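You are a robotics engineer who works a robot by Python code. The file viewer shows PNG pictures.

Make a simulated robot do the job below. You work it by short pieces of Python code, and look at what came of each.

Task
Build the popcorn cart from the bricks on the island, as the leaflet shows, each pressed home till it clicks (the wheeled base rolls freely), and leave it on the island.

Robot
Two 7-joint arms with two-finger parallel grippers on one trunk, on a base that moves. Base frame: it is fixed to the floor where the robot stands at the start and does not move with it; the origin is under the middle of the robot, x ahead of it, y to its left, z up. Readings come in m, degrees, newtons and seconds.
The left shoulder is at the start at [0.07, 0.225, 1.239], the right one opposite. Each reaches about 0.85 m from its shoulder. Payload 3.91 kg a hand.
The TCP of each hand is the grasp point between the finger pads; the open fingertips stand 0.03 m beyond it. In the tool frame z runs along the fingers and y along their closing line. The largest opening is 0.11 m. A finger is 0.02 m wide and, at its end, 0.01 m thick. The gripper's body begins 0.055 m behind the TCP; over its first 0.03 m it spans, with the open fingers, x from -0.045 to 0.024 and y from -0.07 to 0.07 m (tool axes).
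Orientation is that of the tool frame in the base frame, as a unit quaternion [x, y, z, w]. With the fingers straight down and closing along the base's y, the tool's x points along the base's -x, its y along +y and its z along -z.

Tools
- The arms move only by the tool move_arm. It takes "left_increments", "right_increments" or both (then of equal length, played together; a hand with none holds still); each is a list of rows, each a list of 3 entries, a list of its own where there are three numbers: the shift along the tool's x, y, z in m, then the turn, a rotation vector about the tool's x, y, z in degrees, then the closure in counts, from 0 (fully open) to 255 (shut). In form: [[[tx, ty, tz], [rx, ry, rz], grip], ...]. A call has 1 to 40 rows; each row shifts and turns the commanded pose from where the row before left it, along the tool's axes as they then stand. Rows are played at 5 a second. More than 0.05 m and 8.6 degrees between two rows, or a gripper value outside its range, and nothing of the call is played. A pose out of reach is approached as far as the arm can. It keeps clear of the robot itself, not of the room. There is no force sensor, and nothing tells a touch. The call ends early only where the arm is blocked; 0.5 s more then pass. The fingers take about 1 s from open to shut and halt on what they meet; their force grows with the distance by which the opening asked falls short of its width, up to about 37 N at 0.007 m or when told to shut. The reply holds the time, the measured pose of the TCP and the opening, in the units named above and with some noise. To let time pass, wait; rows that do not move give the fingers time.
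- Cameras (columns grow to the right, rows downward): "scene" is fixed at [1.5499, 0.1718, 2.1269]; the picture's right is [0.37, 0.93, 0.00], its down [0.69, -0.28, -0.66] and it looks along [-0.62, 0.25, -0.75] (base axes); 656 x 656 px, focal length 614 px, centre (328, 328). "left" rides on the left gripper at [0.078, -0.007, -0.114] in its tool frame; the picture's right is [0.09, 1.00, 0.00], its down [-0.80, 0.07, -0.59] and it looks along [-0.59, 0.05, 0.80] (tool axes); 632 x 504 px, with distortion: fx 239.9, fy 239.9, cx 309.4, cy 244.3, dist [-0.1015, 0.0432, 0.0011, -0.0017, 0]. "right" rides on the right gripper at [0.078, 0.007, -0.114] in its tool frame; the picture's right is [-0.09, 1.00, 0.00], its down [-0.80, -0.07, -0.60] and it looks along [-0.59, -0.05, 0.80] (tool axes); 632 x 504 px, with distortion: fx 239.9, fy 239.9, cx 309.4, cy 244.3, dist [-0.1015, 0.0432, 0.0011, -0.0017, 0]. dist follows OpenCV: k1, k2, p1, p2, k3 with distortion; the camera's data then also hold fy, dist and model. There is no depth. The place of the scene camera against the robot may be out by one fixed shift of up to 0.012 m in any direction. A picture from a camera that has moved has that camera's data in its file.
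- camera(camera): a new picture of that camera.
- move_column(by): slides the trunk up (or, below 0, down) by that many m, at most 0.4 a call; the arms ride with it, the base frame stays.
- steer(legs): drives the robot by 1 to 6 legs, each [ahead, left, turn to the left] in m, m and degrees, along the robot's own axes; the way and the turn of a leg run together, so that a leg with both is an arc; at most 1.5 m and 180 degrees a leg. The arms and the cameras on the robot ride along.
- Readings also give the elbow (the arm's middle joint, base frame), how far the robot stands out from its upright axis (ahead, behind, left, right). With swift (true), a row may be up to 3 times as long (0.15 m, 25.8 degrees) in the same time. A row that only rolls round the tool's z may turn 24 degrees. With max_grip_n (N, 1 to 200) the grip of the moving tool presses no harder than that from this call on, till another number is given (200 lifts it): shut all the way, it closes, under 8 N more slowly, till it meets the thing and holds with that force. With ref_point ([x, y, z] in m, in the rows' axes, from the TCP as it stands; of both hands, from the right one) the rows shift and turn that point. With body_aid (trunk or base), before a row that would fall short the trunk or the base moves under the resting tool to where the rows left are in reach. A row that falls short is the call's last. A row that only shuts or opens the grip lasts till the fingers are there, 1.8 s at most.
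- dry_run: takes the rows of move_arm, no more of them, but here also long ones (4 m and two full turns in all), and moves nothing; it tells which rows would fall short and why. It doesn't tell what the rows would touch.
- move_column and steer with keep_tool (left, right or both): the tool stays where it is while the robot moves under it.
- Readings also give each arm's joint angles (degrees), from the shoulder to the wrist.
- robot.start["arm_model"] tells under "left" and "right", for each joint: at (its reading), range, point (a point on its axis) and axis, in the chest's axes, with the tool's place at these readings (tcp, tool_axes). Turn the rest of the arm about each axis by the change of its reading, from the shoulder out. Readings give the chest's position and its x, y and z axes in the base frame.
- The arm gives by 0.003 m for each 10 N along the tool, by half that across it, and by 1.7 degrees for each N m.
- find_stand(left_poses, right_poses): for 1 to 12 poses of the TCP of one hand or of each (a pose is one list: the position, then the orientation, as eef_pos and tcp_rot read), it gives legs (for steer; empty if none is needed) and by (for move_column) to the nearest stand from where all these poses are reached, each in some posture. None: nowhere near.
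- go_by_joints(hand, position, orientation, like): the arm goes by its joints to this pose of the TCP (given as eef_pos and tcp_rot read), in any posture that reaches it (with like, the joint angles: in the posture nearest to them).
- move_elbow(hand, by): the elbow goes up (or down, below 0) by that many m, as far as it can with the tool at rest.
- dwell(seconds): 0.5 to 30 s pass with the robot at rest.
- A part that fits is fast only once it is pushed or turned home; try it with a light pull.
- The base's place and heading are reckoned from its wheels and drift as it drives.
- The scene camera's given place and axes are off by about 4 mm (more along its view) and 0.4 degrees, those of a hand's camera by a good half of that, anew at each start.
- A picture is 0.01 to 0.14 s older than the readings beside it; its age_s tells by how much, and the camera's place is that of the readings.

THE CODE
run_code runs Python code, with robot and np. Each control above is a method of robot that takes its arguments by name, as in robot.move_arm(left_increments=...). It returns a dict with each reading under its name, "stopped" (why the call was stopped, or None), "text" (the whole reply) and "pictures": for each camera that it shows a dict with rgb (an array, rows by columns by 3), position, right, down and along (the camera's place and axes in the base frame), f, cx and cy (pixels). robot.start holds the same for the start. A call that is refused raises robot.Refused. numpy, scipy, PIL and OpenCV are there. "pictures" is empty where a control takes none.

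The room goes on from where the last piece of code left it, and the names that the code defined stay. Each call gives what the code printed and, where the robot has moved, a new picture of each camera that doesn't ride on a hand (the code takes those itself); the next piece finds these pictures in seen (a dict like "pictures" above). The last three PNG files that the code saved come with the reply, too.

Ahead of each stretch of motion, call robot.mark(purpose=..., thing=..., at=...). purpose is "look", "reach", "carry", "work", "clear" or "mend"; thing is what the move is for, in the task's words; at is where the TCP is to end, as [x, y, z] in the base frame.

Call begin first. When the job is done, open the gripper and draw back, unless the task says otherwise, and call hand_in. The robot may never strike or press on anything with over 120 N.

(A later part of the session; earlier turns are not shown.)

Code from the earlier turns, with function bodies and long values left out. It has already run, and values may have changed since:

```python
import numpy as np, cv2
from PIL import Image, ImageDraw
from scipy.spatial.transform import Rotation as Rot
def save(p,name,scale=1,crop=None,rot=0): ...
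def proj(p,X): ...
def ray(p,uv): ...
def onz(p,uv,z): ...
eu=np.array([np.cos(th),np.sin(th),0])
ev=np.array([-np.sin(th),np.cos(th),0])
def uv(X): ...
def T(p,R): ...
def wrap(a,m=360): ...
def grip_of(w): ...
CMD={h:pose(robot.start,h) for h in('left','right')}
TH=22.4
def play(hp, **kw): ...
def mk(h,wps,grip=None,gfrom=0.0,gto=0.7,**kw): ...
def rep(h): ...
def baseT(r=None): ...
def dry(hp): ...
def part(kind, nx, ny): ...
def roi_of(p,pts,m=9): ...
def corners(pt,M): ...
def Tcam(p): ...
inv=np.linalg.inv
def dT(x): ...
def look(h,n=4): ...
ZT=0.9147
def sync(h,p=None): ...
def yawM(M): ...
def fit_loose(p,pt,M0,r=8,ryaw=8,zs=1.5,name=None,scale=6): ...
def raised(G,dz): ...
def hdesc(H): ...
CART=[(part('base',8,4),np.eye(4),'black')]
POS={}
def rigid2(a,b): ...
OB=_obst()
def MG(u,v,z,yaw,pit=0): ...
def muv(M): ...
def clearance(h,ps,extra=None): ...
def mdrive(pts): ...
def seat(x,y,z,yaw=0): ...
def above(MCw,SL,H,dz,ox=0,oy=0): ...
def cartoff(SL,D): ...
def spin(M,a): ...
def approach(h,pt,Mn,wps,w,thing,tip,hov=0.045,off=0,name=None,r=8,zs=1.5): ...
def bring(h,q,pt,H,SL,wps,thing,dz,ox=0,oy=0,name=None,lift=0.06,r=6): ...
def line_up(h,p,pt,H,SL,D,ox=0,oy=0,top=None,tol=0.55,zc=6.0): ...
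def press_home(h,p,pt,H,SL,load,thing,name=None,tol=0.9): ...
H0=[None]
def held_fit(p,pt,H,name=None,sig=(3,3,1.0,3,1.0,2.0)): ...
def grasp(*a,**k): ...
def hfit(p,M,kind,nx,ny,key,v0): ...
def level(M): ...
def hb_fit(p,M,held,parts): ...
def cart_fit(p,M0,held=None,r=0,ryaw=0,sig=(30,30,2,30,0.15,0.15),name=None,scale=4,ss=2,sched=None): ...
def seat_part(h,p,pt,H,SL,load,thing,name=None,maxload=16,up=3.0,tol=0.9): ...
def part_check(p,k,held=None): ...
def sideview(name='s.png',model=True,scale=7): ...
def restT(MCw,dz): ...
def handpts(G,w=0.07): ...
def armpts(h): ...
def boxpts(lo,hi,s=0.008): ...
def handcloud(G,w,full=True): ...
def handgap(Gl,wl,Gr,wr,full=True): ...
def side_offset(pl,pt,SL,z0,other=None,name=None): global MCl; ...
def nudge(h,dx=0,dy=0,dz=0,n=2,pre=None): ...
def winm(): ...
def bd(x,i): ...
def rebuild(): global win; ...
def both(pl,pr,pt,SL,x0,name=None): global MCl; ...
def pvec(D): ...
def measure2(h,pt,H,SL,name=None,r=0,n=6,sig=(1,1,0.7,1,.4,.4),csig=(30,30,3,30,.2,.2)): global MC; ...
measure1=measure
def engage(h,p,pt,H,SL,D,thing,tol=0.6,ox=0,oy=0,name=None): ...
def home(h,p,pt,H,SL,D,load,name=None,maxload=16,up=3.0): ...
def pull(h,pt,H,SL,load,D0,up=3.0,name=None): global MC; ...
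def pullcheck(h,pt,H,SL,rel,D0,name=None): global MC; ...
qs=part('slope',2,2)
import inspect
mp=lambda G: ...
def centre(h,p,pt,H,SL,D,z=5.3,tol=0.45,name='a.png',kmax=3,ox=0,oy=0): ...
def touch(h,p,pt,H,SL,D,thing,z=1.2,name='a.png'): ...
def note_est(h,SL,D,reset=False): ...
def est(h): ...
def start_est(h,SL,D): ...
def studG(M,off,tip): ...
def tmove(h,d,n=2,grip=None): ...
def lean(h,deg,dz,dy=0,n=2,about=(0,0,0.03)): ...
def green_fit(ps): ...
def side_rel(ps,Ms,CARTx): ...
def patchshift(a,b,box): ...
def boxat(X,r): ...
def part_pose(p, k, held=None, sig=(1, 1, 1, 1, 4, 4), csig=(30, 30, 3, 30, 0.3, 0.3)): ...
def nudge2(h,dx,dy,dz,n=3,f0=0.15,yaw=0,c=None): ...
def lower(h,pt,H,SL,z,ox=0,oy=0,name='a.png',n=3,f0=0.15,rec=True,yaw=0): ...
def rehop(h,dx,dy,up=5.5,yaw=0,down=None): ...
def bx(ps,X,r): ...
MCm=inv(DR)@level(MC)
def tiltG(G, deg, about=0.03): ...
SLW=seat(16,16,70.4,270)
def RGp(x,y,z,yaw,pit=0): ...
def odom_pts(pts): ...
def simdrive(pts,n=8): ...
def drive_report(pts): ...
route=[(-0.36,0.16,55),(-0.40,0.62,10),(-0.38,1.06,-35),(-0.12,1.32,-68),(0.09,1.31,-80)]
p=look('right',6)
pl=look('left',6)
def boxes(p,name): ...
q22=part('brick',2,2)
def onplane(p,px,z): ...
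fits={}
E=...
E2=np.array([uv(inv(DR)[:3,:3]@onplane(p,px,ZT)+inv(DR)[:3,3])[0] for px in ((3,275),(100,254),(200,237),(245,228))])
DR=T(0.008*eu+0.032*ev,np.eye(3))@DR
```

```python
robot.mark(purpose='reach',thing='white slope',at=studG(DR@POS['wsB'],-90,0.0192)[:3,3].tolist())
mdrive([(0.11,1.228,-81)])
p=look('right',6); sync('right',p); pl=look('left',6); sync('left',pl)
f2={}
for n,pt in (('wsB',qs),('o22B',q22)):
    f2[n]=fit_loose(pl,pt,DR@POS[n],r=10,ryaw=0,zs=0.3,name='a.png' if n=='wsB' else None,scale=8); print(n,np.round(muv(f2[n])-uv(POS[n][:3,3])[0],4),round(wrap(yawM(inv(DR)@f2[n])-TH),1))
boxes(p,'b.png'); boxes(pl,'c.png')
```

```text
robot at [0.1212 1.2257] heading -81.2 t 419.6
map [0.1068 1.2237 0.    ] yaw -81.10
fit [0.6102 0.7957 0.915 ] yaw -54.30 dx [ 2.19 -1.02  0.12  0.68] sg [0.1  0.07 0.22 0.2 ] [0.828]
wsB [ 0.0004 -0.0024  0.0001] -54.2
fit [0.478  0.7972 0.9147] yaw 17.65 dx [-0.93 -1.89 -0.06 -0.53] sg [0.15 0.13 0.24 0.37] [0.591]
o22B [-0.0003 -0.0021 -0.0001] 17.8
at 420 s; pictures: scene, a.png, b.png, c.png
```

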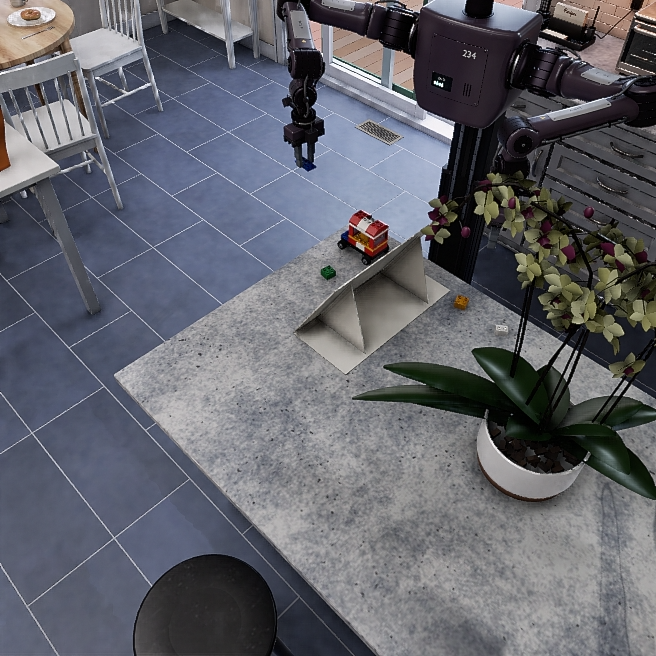

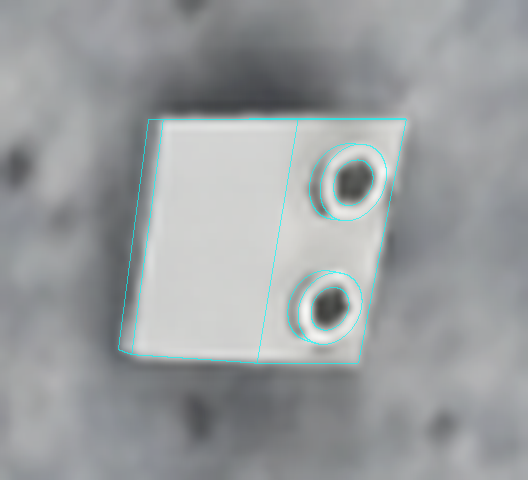

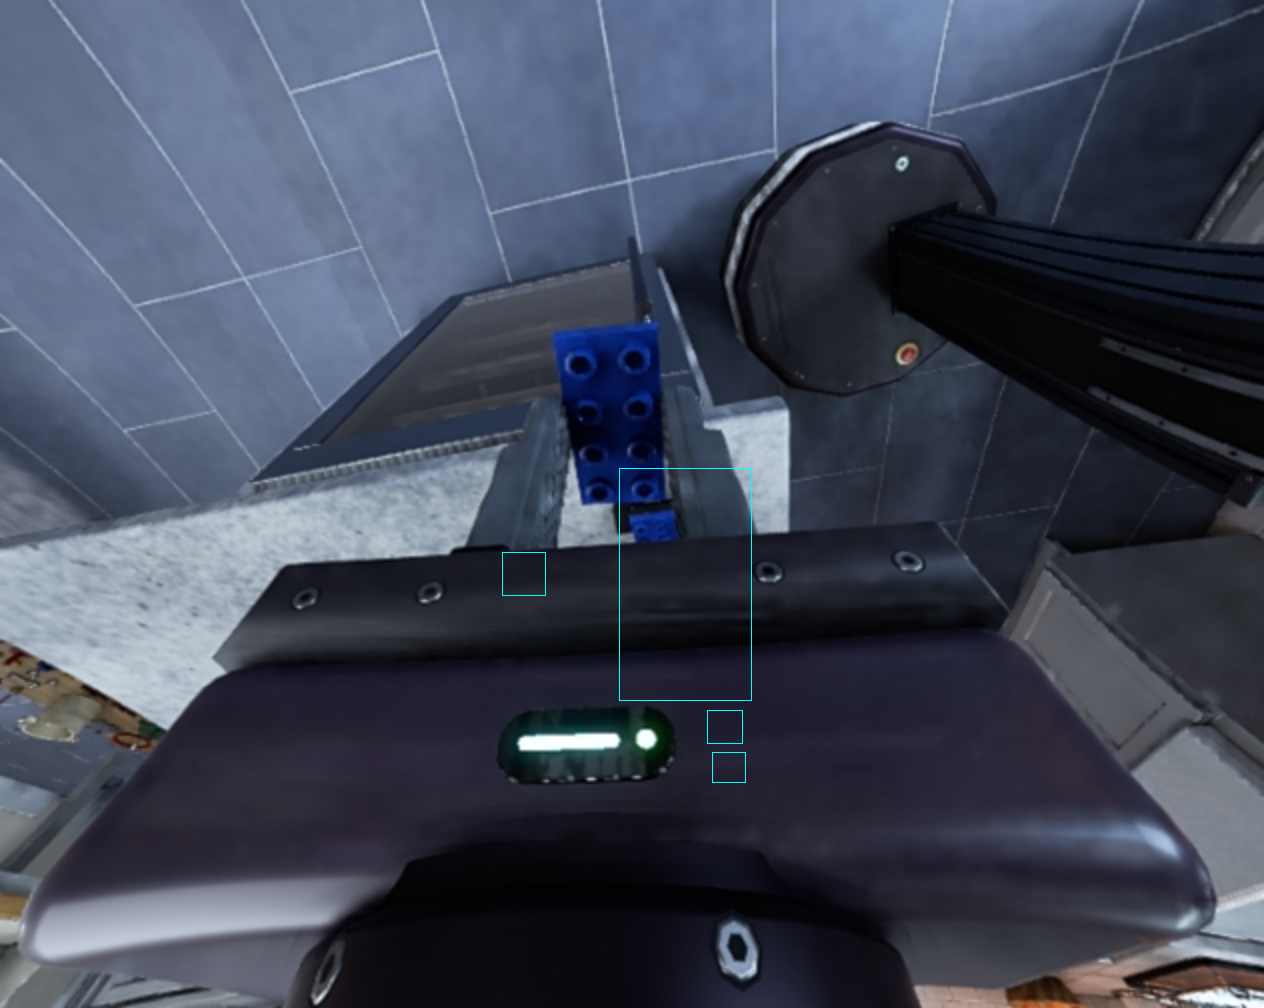

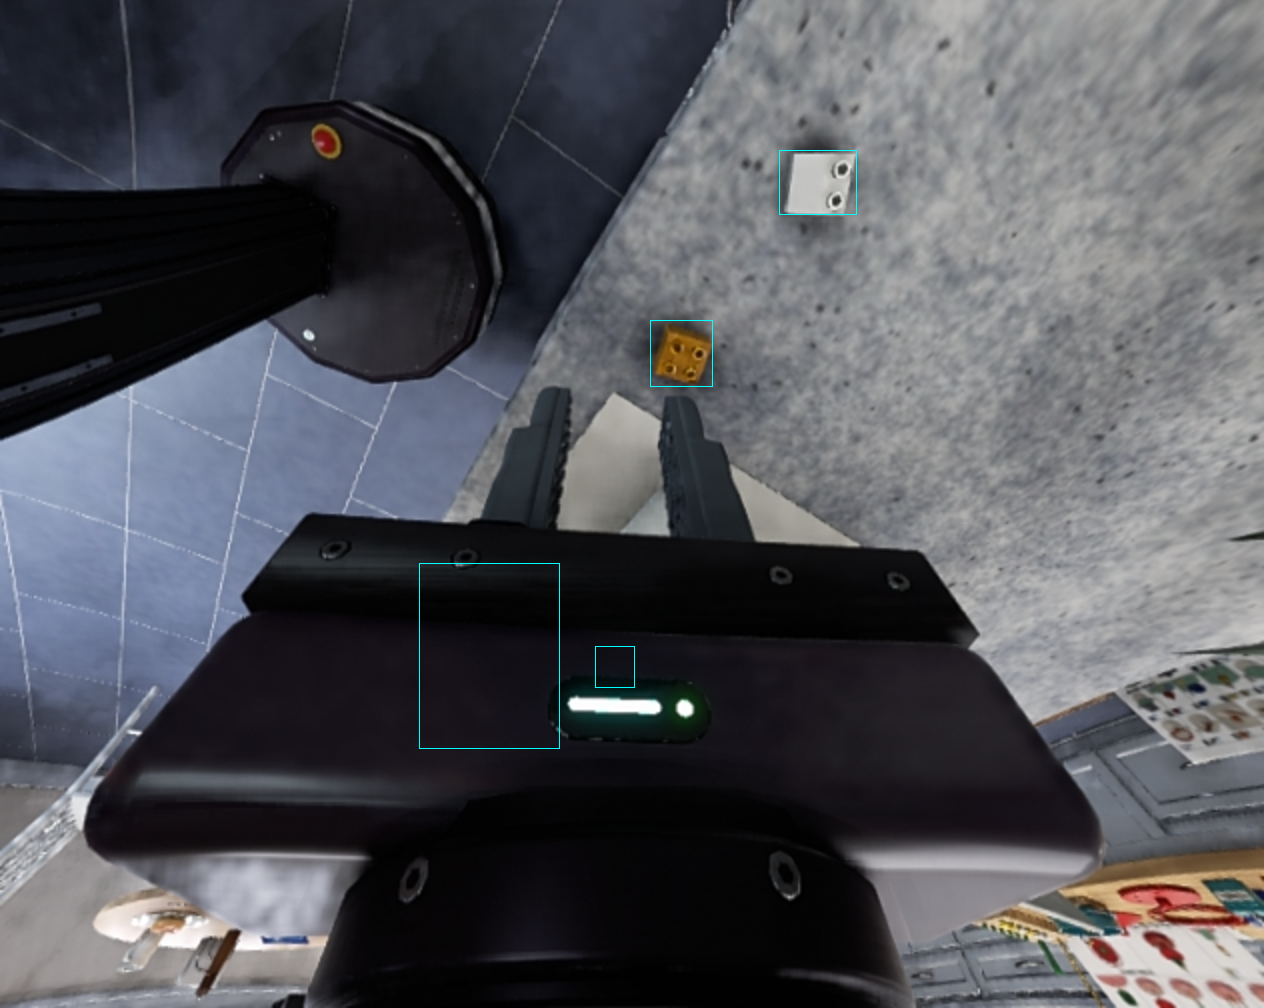

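```python
DR=T(-0.002*ev,np.eye(3))@DR; OBo=(DR[:3,:3]@OB.T).T+DR[:3,3]; MC=DR@MCm
for n in f2: POS[n]=inv(DR)@f2[n]
Mn=f2['wsB'].copy(); Mn[2,3]=ZT; G=studG(Mn,-90,0.033); print(mp(G))
wps=[raised(G,0.06),G]
ps_,gs_=mk('left',wps,grip=grip_of(0.0128),gfrom=0.1,gto=0.7,blend=0.04); cl=clearance('left',ps_); print(len(ps_),cl); hp={'left':(ps_,gs_)}; t=dry(hp); assert 'every row' in t and cl[1]>0.02,t
play(hp); rep('left')
p=look('left',8); M=fit_loose(p,qs,Mn,r=8,ryaw=0,zs=5,name='a.png'); print(hdesc(inv(p['tool'])@M)); save(p,'b.png',6,(220,130,400,280))
```

```text
(array([0.6012, 0.7901, 0.9777]), np.float64(0.9777), np.float64(-144.2))
9 (np.float64(0.11), np.float64(0.071), np.float64(0.0), array([  96.,   52., -132.,   75.,  -54.,   13.,   52.]))
left at [0.6129 0.7891 0.9772] err mm [-1.7 -0.8 -0.5] rot err [-0.11  0.2  -0.05] open 0.0131 q [90.3, 54.2, -122.2, 73.9, -58.7, 8.7, 48.9] t 422.4
fit [0.6096 0.7946 0.9138] yaw -54.72 dx [ 0.6  -1.14 -0.9  -0.42] sg [0.05 0.15 0.32 0.21] [0.626]
[ 0.8  -6.28 63.4 ] yaw/pitch/roll [89.53 -0.08  0.31]
at 422 s; pictures: scene, a.png, b.png
```

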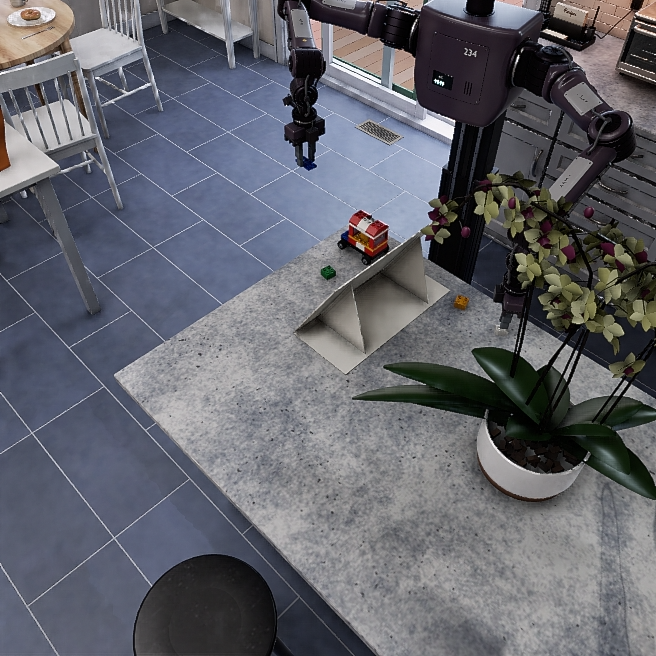

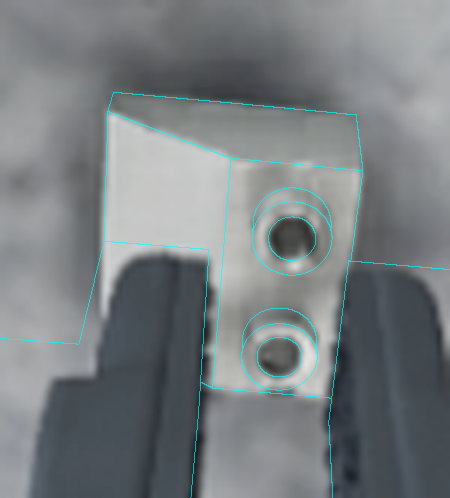

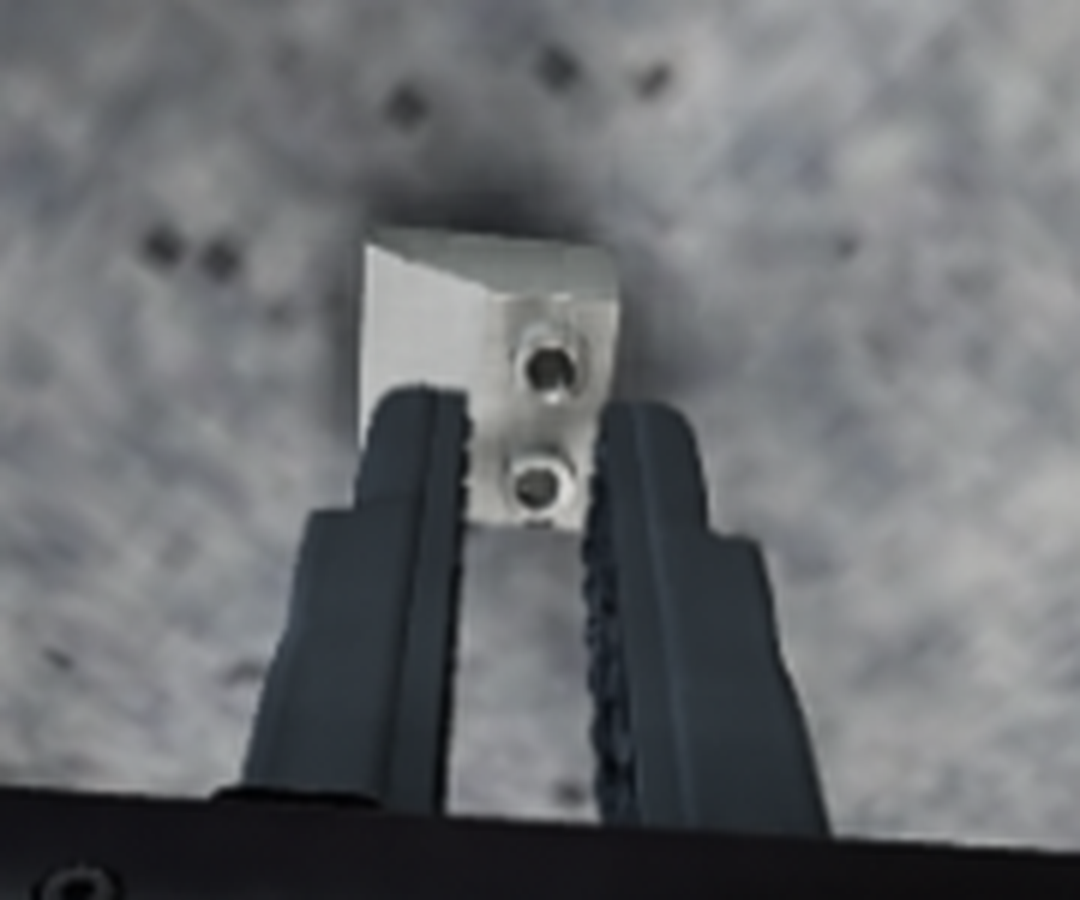

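```python
tmove('left',[0.5,1.85,13.4],n=3)
p=look('left',8); M2=fit_loose(p,qs,M,r=3,ryaw=0,zs=5,name='a.png'); print(hdesc(inv(p['tool'])@M2)); save(p,'b.png',6,(220,130,400,280))
```

```text
left at [0.6144 0.7886 0.9648] err mm [-2.  -0.2  0.5] rot err [-0.11  0.2  -0.05] open 0.0131 q [88.3, 53.3, -122.2, 72.1, -57.1, 8.9, 48.4] t 423.3
fit [0.6093 0.794  0.915 ] yaw -53.98 dx [ 0.3  -0.54  1.16  0.73] sg [0.09 0.23 0.45 0.31] [0.516]
[-0.79 -7.3  49.86] yaw/pitch/roll [90.28 -0.09  0.26]
at 423 s; pictures: scene, a.png, b.png
```

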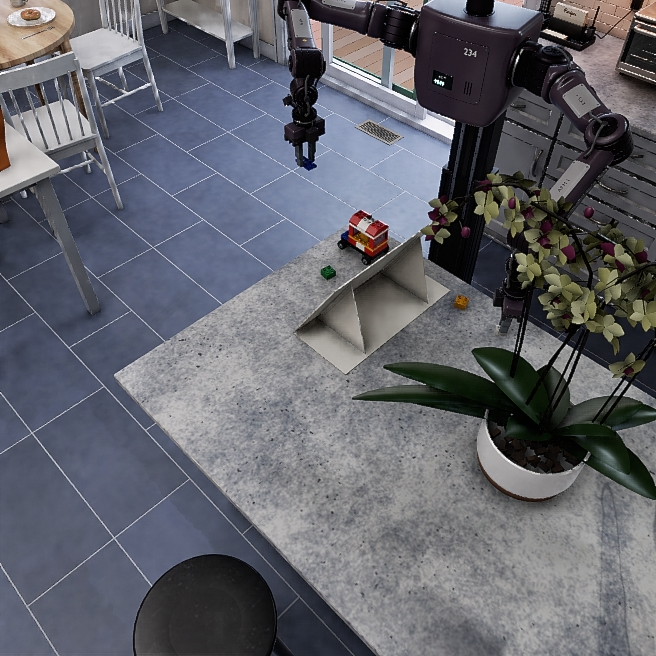

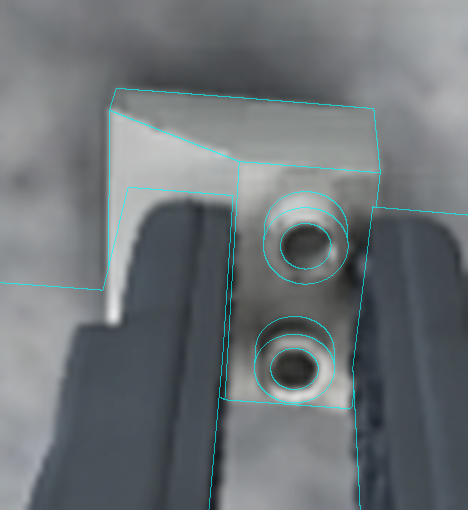

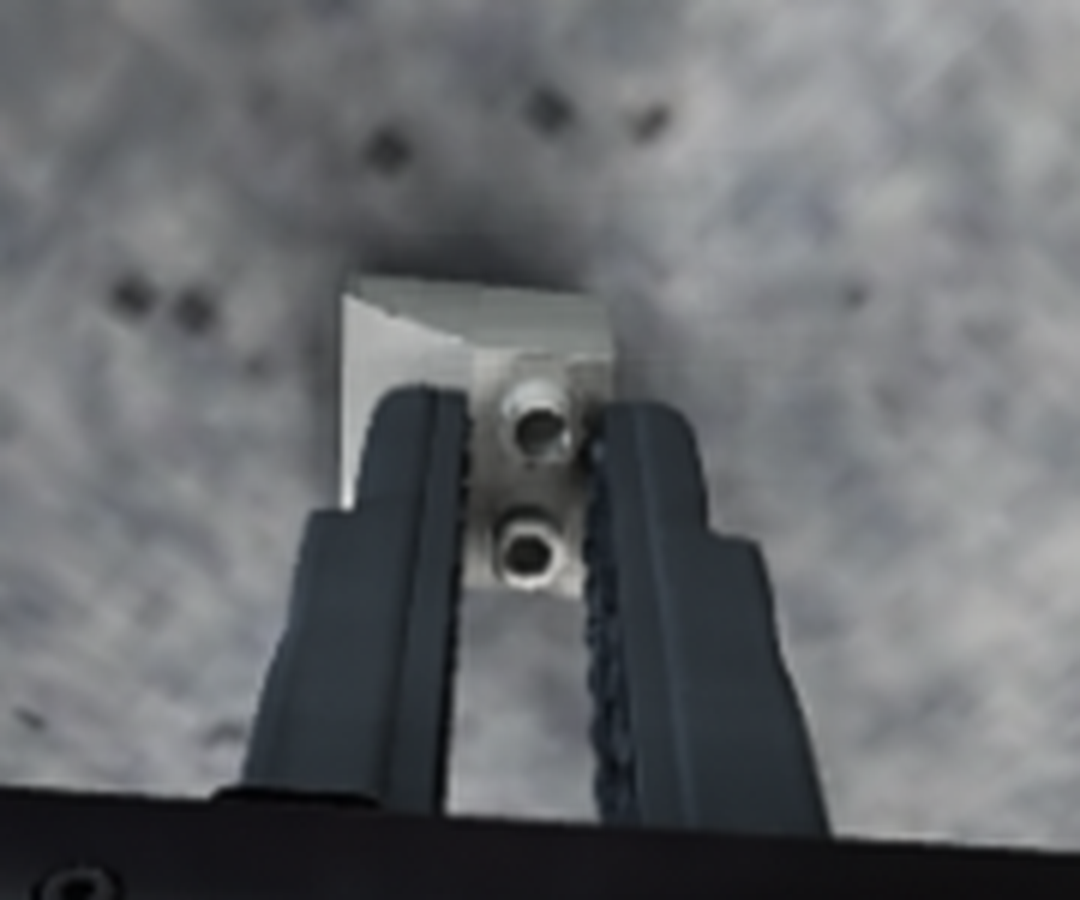

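```python
play({'left':([CMD['left'].copy()],[255])}); rep('left')
q=look('left',10); M3=fit_loose(q,qs,M2,r=3,ryaw=0,zs=5,name='a.png'); H=inv(q['tool'])@M3; print(hdesc(H)); save(q,'b.png',6,(220,130,400,280))
```

```text
left at [0.6141 0.7897 0.9651] err mm [-2.7  0.7  0.8] rot err [-0.35 -0.32 -0.05] open 0.0086 q [88.4, 53.7, -122.2, 72.8, -56.9, 8.2, 48.7] t 424.2
fit [0.6093 0.7965 0.9166] yaw -54.07 dx [-1.99  1.44  1.68 -0.09] sg [0.06 0.22 0.43 0.28] [0.556]
[ 0.14 -8.56 48.42] yaw/pitch/roll [90.28  0.29  0.16]
at 424 s; pictures: scene, a.png, b.png
```

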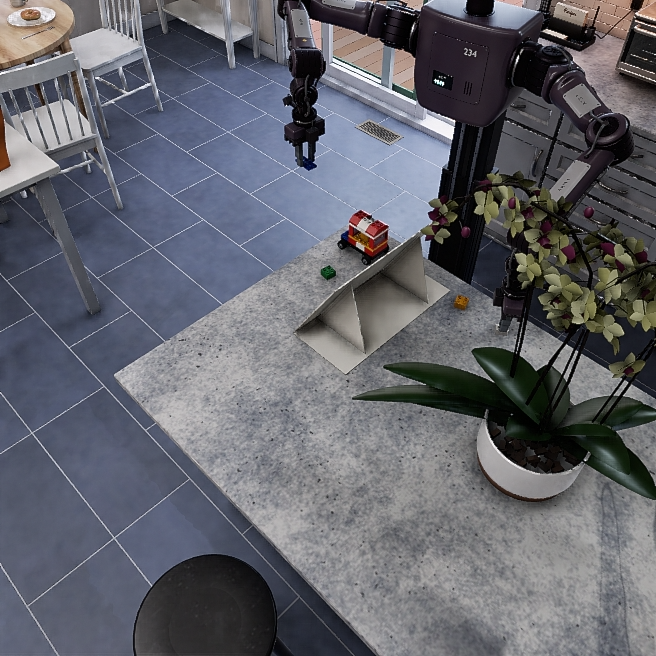

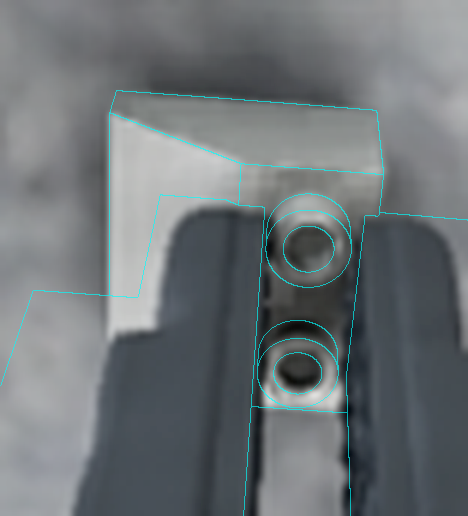

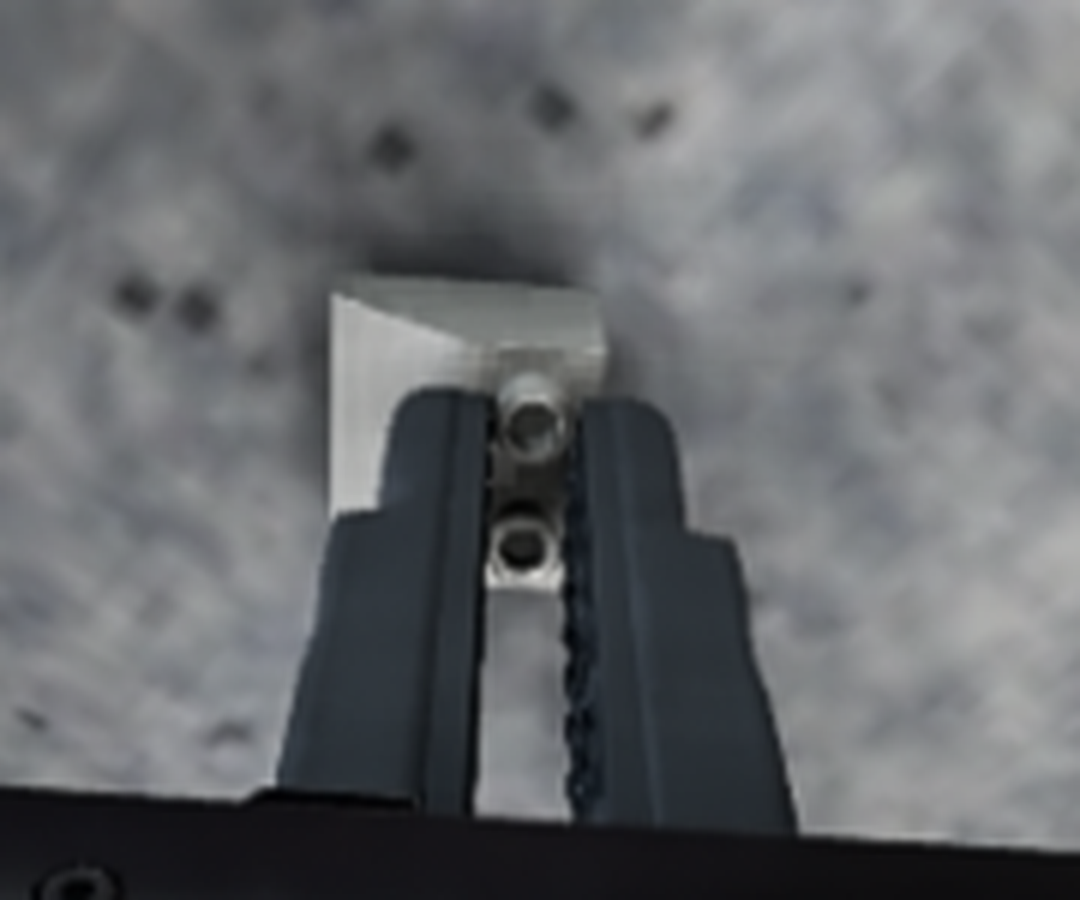

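```python
Hs=T([-0.00068,0.0001,0.0014],np.eye(3))@H; H0[0]=Hs.copy()
H=held_fit(q,qs,Hs,sig=(1,1,0.05,1,0.1,0.1)); H0[0]=H.copy(); HW2=H.copy()
SL=SLW.copy(); G=above(MC,SL,H,34,0,3); print(mp(G))
sync('left',q)
wps=[raised(CMD['left'],0.06),MG(0.52,0.94,1.06,205),MG(0.26,0.965,1.10,190),above(MC,SL,H,42,0,50),G]
ps_,gs_=mk('left',wps,blend=0.04); cl=clearance('left',ps_); hp={'left':(ps_,gs_)}; t=dry(hp); print(len(ps_),cl,t,handgap(G,0.01,CMD['right'],0.03)); assert 'every row' in t and cl[1]>0.03
robot.mark(purpose='carry',thing='white slope',at=above(MC,SL,H,0)[:3,3].tolist())
play(hp); rep('left')
p=look('left',8); MC=cart_fit(p,MC,(qs,H),r=14,ryaw=2,sig=(30,30,3,30,.3,.3),name='a.png'); save(p,'b.png',2)
```

```text
held [-0.53 -8.7  49.82] yaw/pitch/roll [90.2   0.32  0.11] [0.562]
(array([0.1285, 0.7919, 1.1008]), np.float64(1.1008), np.float64(-179.5))
20 (np.float64(0.091), np.float64(0.036), np.float64(0.0), array([ 101.,    3., -108.,   90.,  -72.,   10.,   79.])) every row is in reach 0.148
left at [0.142  0.7884 1.1006] err mm [ 1.2 -3.2 -0.2] rot err [0.22 0.   0.01] open 0.0086 q [104.5, 2.1, -111.5, 90.8, -68.7, 13.9, 80.2] t 429.2
cart [0.1321 0.7721 0.9469] yaw 0.55 dx [ 6.3 -9.1  0.4 -0.1  0.1  0.2] [0.786]
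at 429 s; pictures: scene, a.png, b.png
```

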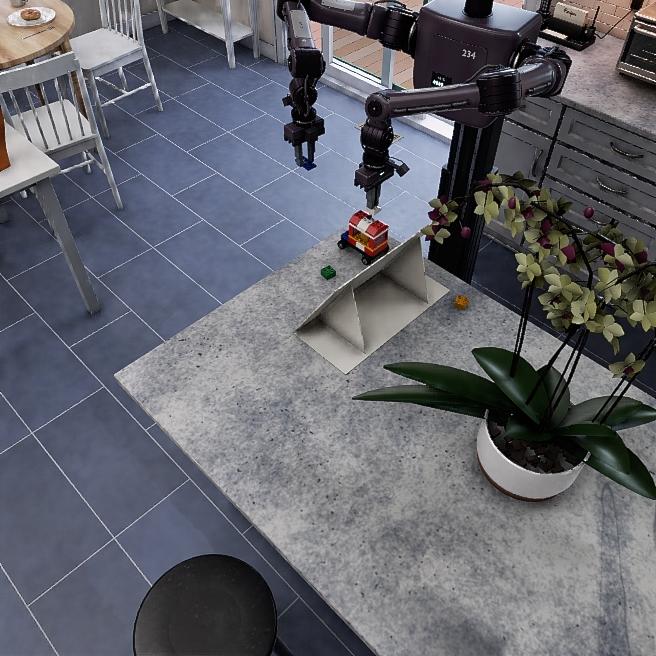

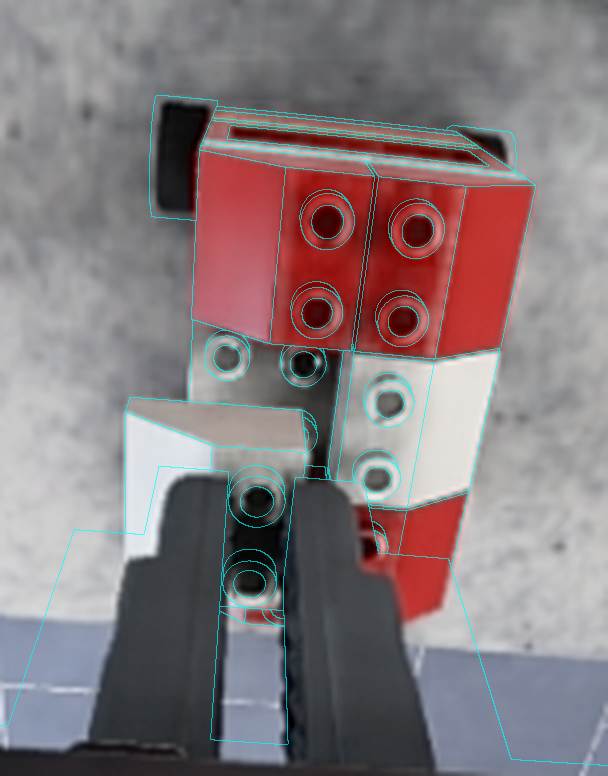

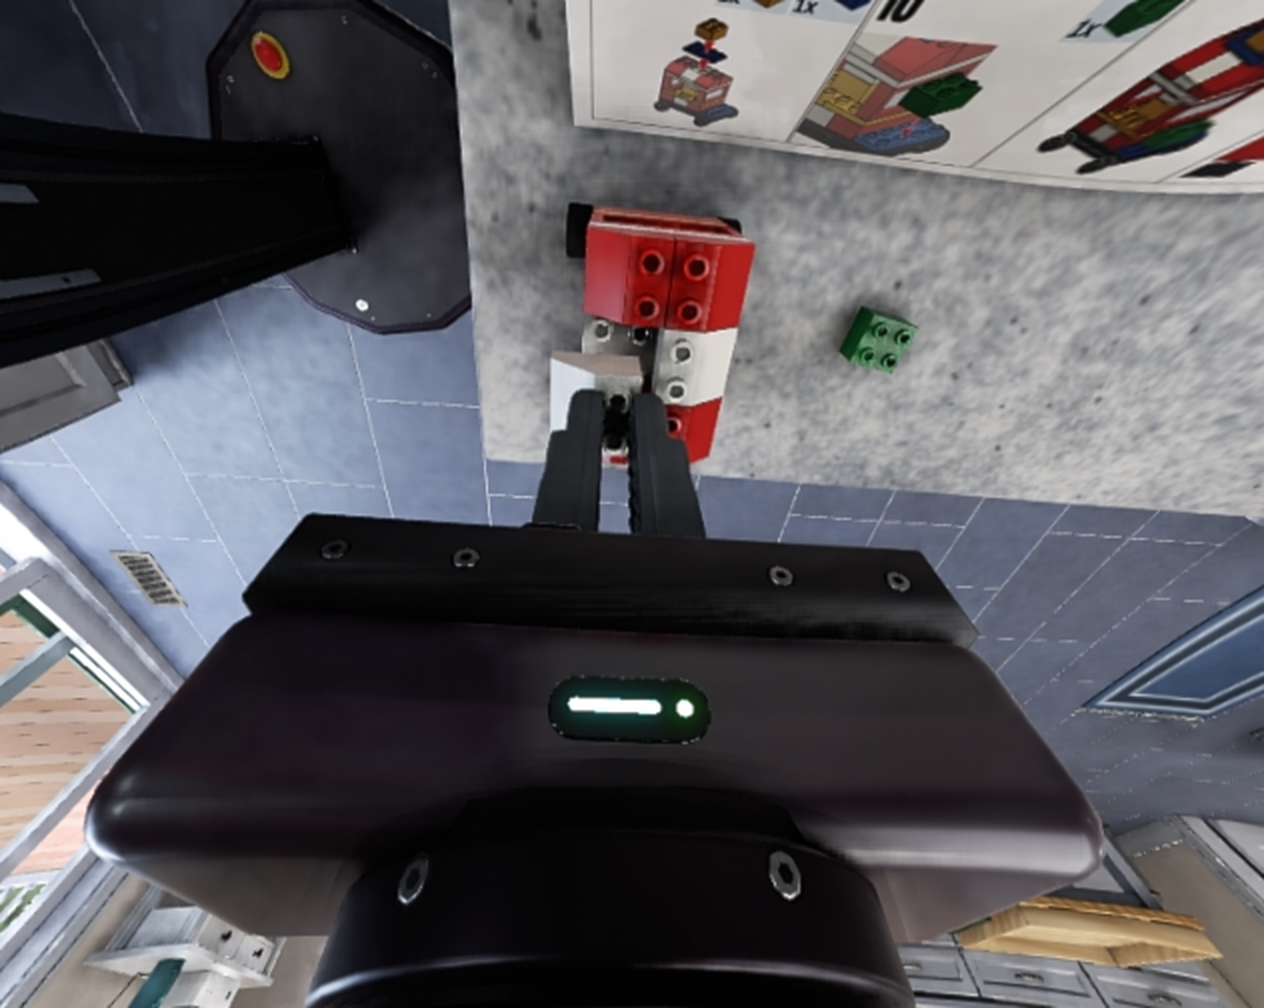

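```python
odo={n:DR@POS[n] for n in ('o22B',)}
DR=T(np.r_[(MC-DR@MCm)[:2,3],0],np.eye(3))@DR; OBo=(DR[:3,:3]@OB.T).T+DR[:3,3]
for n in odo: POS[n]=inv(DR)@odo[n]
Mg=fit_loose(p,q22,DR@POS['green'],r=8,ryaw=4,zs=0.5,name='b.png'); print('green',np.round(muv(Mg),4)); POS['green']=inv(DR)@Mg
measure=measure1; PS={'sig':(1,1,0.05,0.7,0.5,0.7),'csig':(30,30,3,30,0.25,0.3),'n':8}
p,H,D=measure('left',qs,H,SL,r=1,**PS); print(cartoff(SL,D)); start_est('left',SL,D)
yw_=Rot.from_matrix(D[:3,:3]).as_euler('ZYX',degrees=True)[0]
p,H,D=lower('left',qs,H,SL,22.0,oy=1.3,f0=0.35,yaw=-yw_); print(est('left'))
```

```text
fit [0.1383 0.6208 0.9148] yaw -8.07 dx [-4.06  5.04  0.09  0.57] sg [0.09 0.18 0.31 0.34] [0.647]
green [0.1186 0.6299 0.9148]
held [-0.62 -8.73 49.81] yaw/pitch/roll [90.24  1.   -0.3 ] [0.559]
cart [0.1322 0.7722 0.947 ] yaw 0.58 dx [0.1 0.1 0.  0.  0.2 0.1] [0.788]
part vs seat: mm [-9.23 -6.79 33.35] yaw/pitch/roll [ 0.16  0.75 -0.16]
[-6.7909  9.2328 33.353 ]
held [-0.7  -8.8  49.81] yaw/pitch/roll [90.05  1.28 -0.54] [0.668]
cart [0.1337 0.772  0.946 ] yaw 0.56 dx [ 1.5 -0.2 -0.9 -0.   0.1  0.1] [0.807]
part vs seat: mm [-3.36 -0.09 22.78] yaw/pitch/roll [-0.17  1.13 -0.38]
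   -> [-0.09  3.36 22.78] aimed 0 1.3 22.0
[-0.0521  2.6694 22.5153]
at 430 s; pictures: scene, b.png, a.png
```

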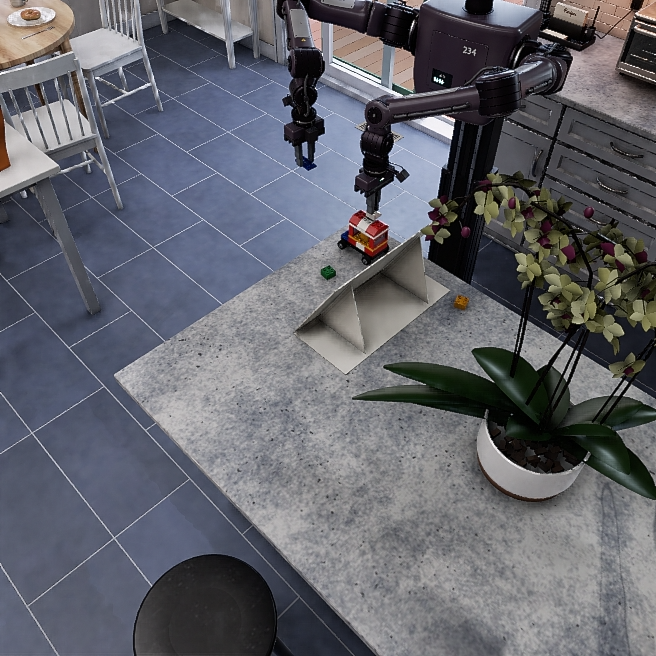

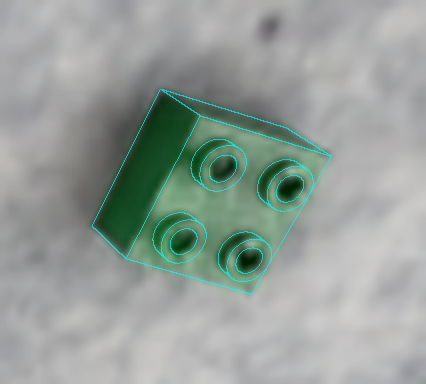

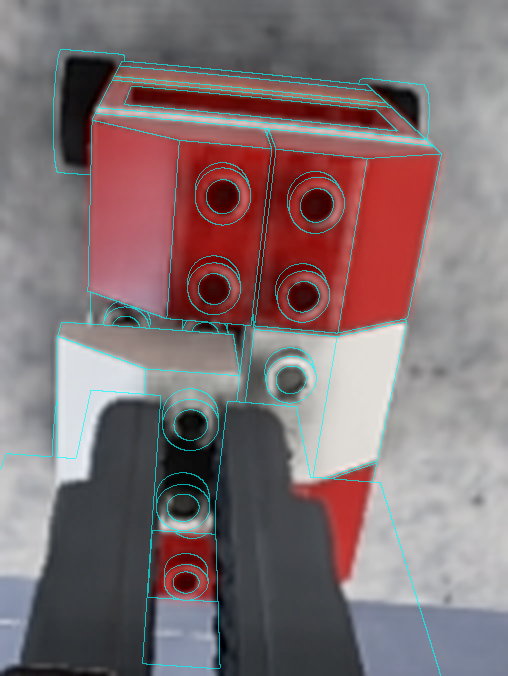

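```python
p,H,D=lower('left',qs,H,SL,16.0,ox=0.0,oy=1.0,f0=0.15,n=4); print(est('left'))
```

```text
held [-0.77 -8.79 49.81] yaw/pitch/roll [90.08  1.21 -0.83] [0.705]
cart [0.1324 0.7718 0.9466] yaw 0.62 dx [-1.3 -0.2  0.6  0.1  0.1  0.2] [0.817]
part vs seat: mm [-1.85  0.26 15.43] yaw/pitch/roll [-0.11  1.05 -0.62]
   -> [ 0.26  1.85 15.43] aimed 0.0 1.0 16.0
[ 0.1108  1.3305 15.773 ]
at 431 s; pictures: scene, a.png
```

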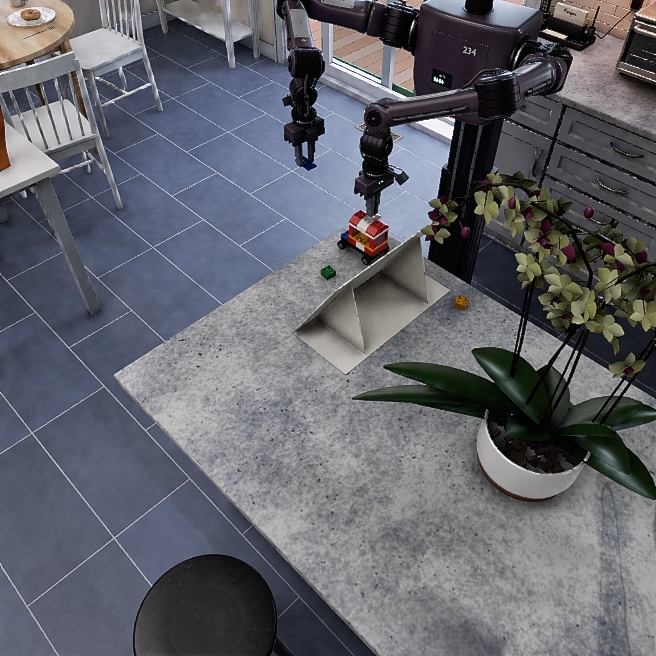

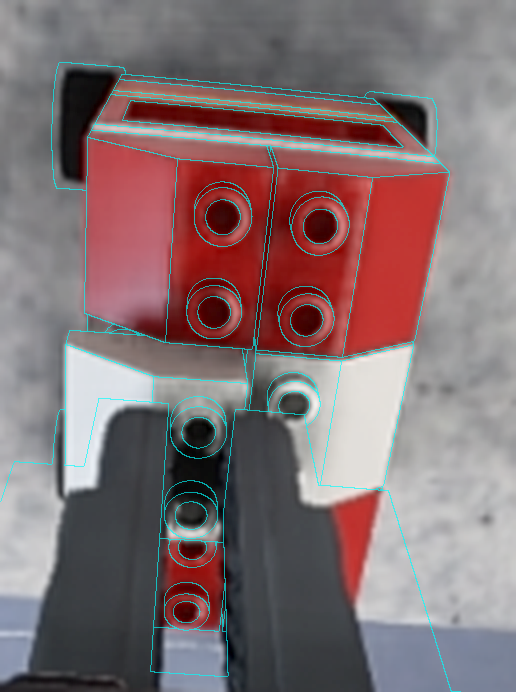

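```python
p,H,D=lower('left',qs,H,SL,6.2,ox=0.0,oy=-0.35,f0=0.3,n=3); print(est('left'))
```

```text
held [-0.6  -8.78 49.81] yaw/pitch/roll [90.15  1.04 -0.59] [0.759]
cart [0.1332 0.7712 0.9451] yaw 0.74 dx [ 0.8 -0.6 -1.4  0.1  0.1  0.1] [0.796]
part vs seat: mm [-0.16  0.04  5.65] yaw/pitch/roll [-0.1   0.96 -0.51]
   -> [0.04 0.16 5.65] aimed 0.0 -0.35 6.2
[-0.0142 -0.2222  6.0364]
at 432 s; pictures: scene, a.png
```

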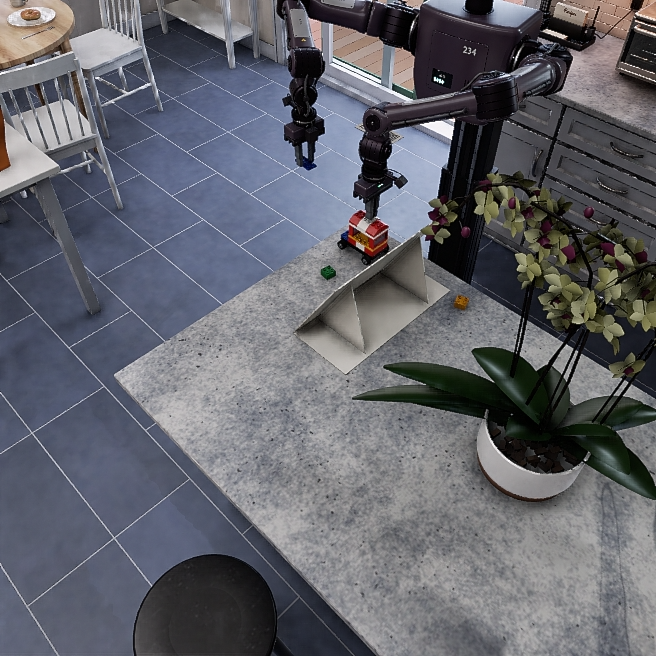

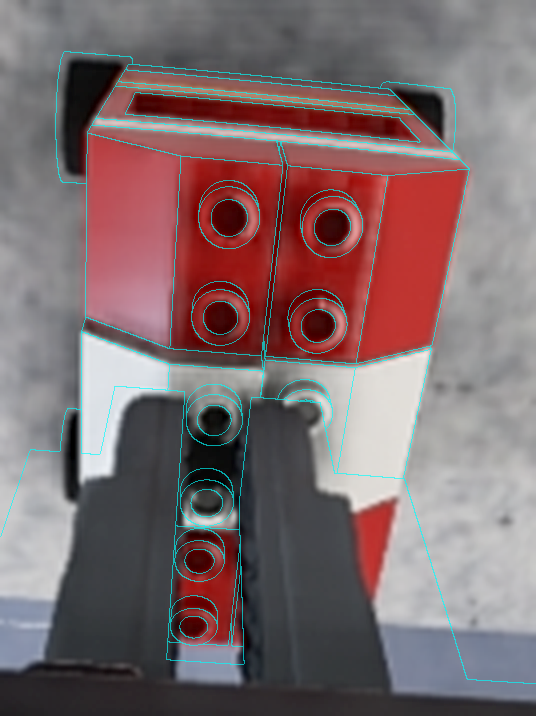

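```python
robot.mark(purpose='work',thing='white slope',at=above(MC,SL,H,0)[:3,3].tolist())
nudge2('left',0,-0.25,-3.9,n=3,f0=0.2); rep('left')
p,H,D=measure('left',qs,H,SL,r=1,name='a.png',**PS); print(cartoff(SL,D)); save(p,'b.png',7,(220,110,400,280))
```

```text
left at [0.1489 0.7793 1.0692] err mm [ 0.3 -1.  -0.2] rot err [0.22 0.   0.06] open 0.0086 q [100.2, 1.2, -114.9, 86.8, -65.8, 11.3, 77.3] t 433.0
held [-0.6  -8.78 49.82] yaw/pitch/roll [90.27  1.13 -0.43] [0.726]
cart [0.1321 0.7718 0.9453] yaw 0.62 dx [-1.1  0.6  0.2 -0.1  0.   0.1] [0.81]
part vs seat: mm [-0.19  0.16  3.67] yaw/pitch/roll [-0.03  1.09 -0.35]
[0.1577 0.1936 3.6742]
at 433 s; pictures: scene, a.png, b.png
```

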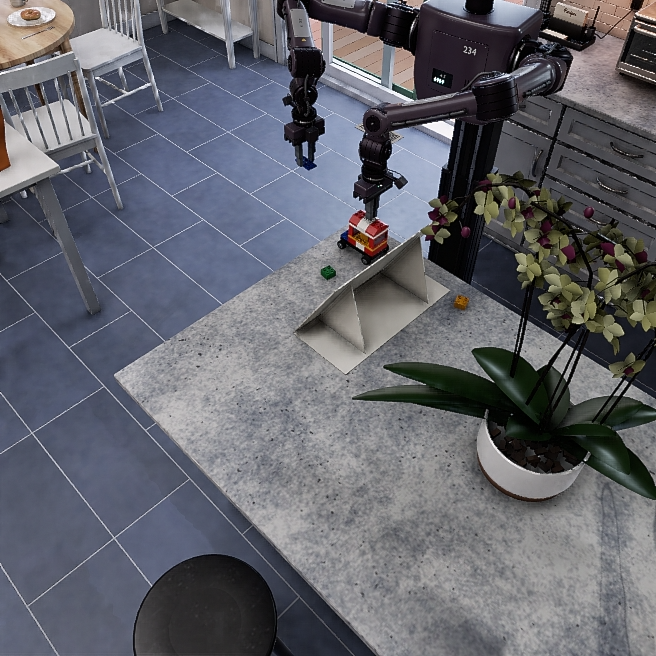

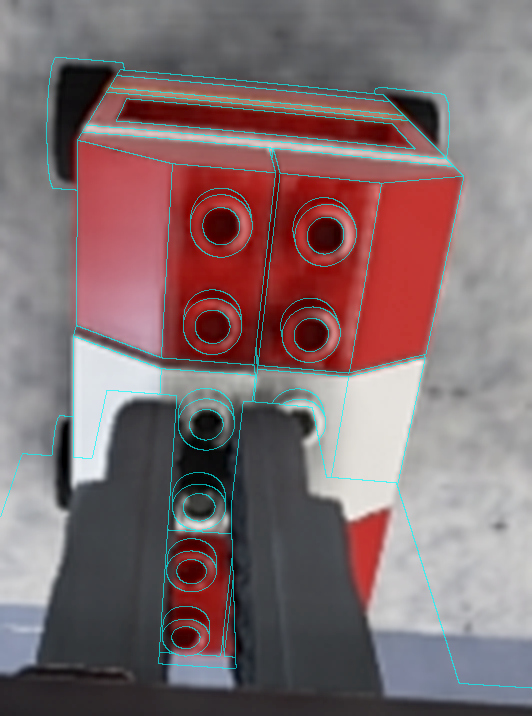

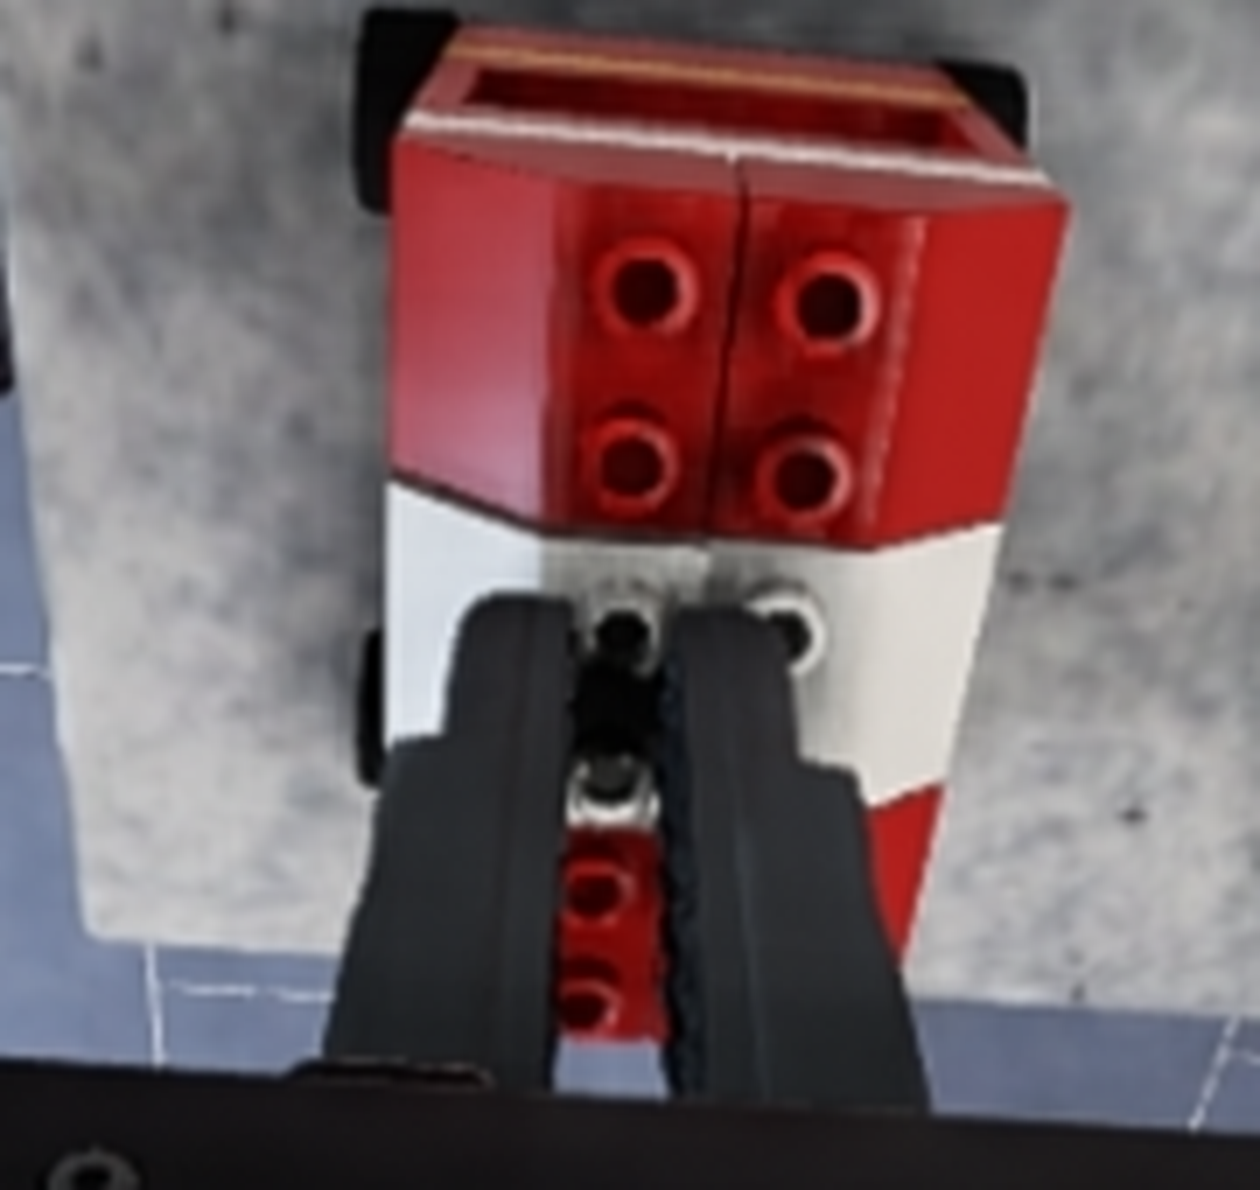

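```python
Hn=inv(p['tool'])@MC@SL; print(hdesc(Hn))
P=CMD['left'].copy(); g=grip_of(0.036)
sh=(18.3+2.2)-abs(Hn[1,3]*1e3); print(sh)
robot.mark(purpose='work',thing='white slope',at=(P@T([0,sh*1e-3,0.003],np.eye(3)))[:3,3].tolist())
P1=raised(P,0.0014); P2=P1@T([0,sh*0.5e-3,-0.002],np.eye(3)); P3=P1@T([0,sh*1e-3,-0.002],np.eye(3))
play({'left':([P1,P1.copy(),P2,P3],[255,g,g,g])}); rep('left')
CART.append((qs,SL@T([0,0,0.0033],np.eye(3)),'white'))
p=look('left',10); MC=cart_fit(p,level(MC),r=2,sig=(30,30,3,30,.3,.3)); Hn=inv(p['tool'])@MC@SL; print(hdesc(Hn),p['open']); save(p,'b.png',7,(220,110,400,280)); part_pose(p,-1)
```

```text
[-0.77 -8.59 53.49] yaw/pitch/roll [90.3   0.04 -0.08]
11.907498938533047
left at [0.1496 0.7667 1.0707] err mm [ 1.2 -1.4 -2.1] rot err [ 0.45  0.05 -0.08] open 0.0354 q [100.2, 0.5, -115.1, 84.1, -66.0, 12.5, 75.4] t 434.8
cart [0.1314 0.7716 0.9457] yaw 0.55 dx [-0.7 -0.2  0.4 -0.1  0.2  0.1] [0.765]
[ -2.17 -20.68  54.64] yaw/pitch/roll [90.26  0.   -0.08] 0.0354
part -1 white xyz [0.3  0.19 1.02] angles [-0.22 -1.08  1.02] sg [0.06 0.08 0.13 0.1  0.16 0.17] [0.819]
at 435 s; pictures: scene, b.png
```

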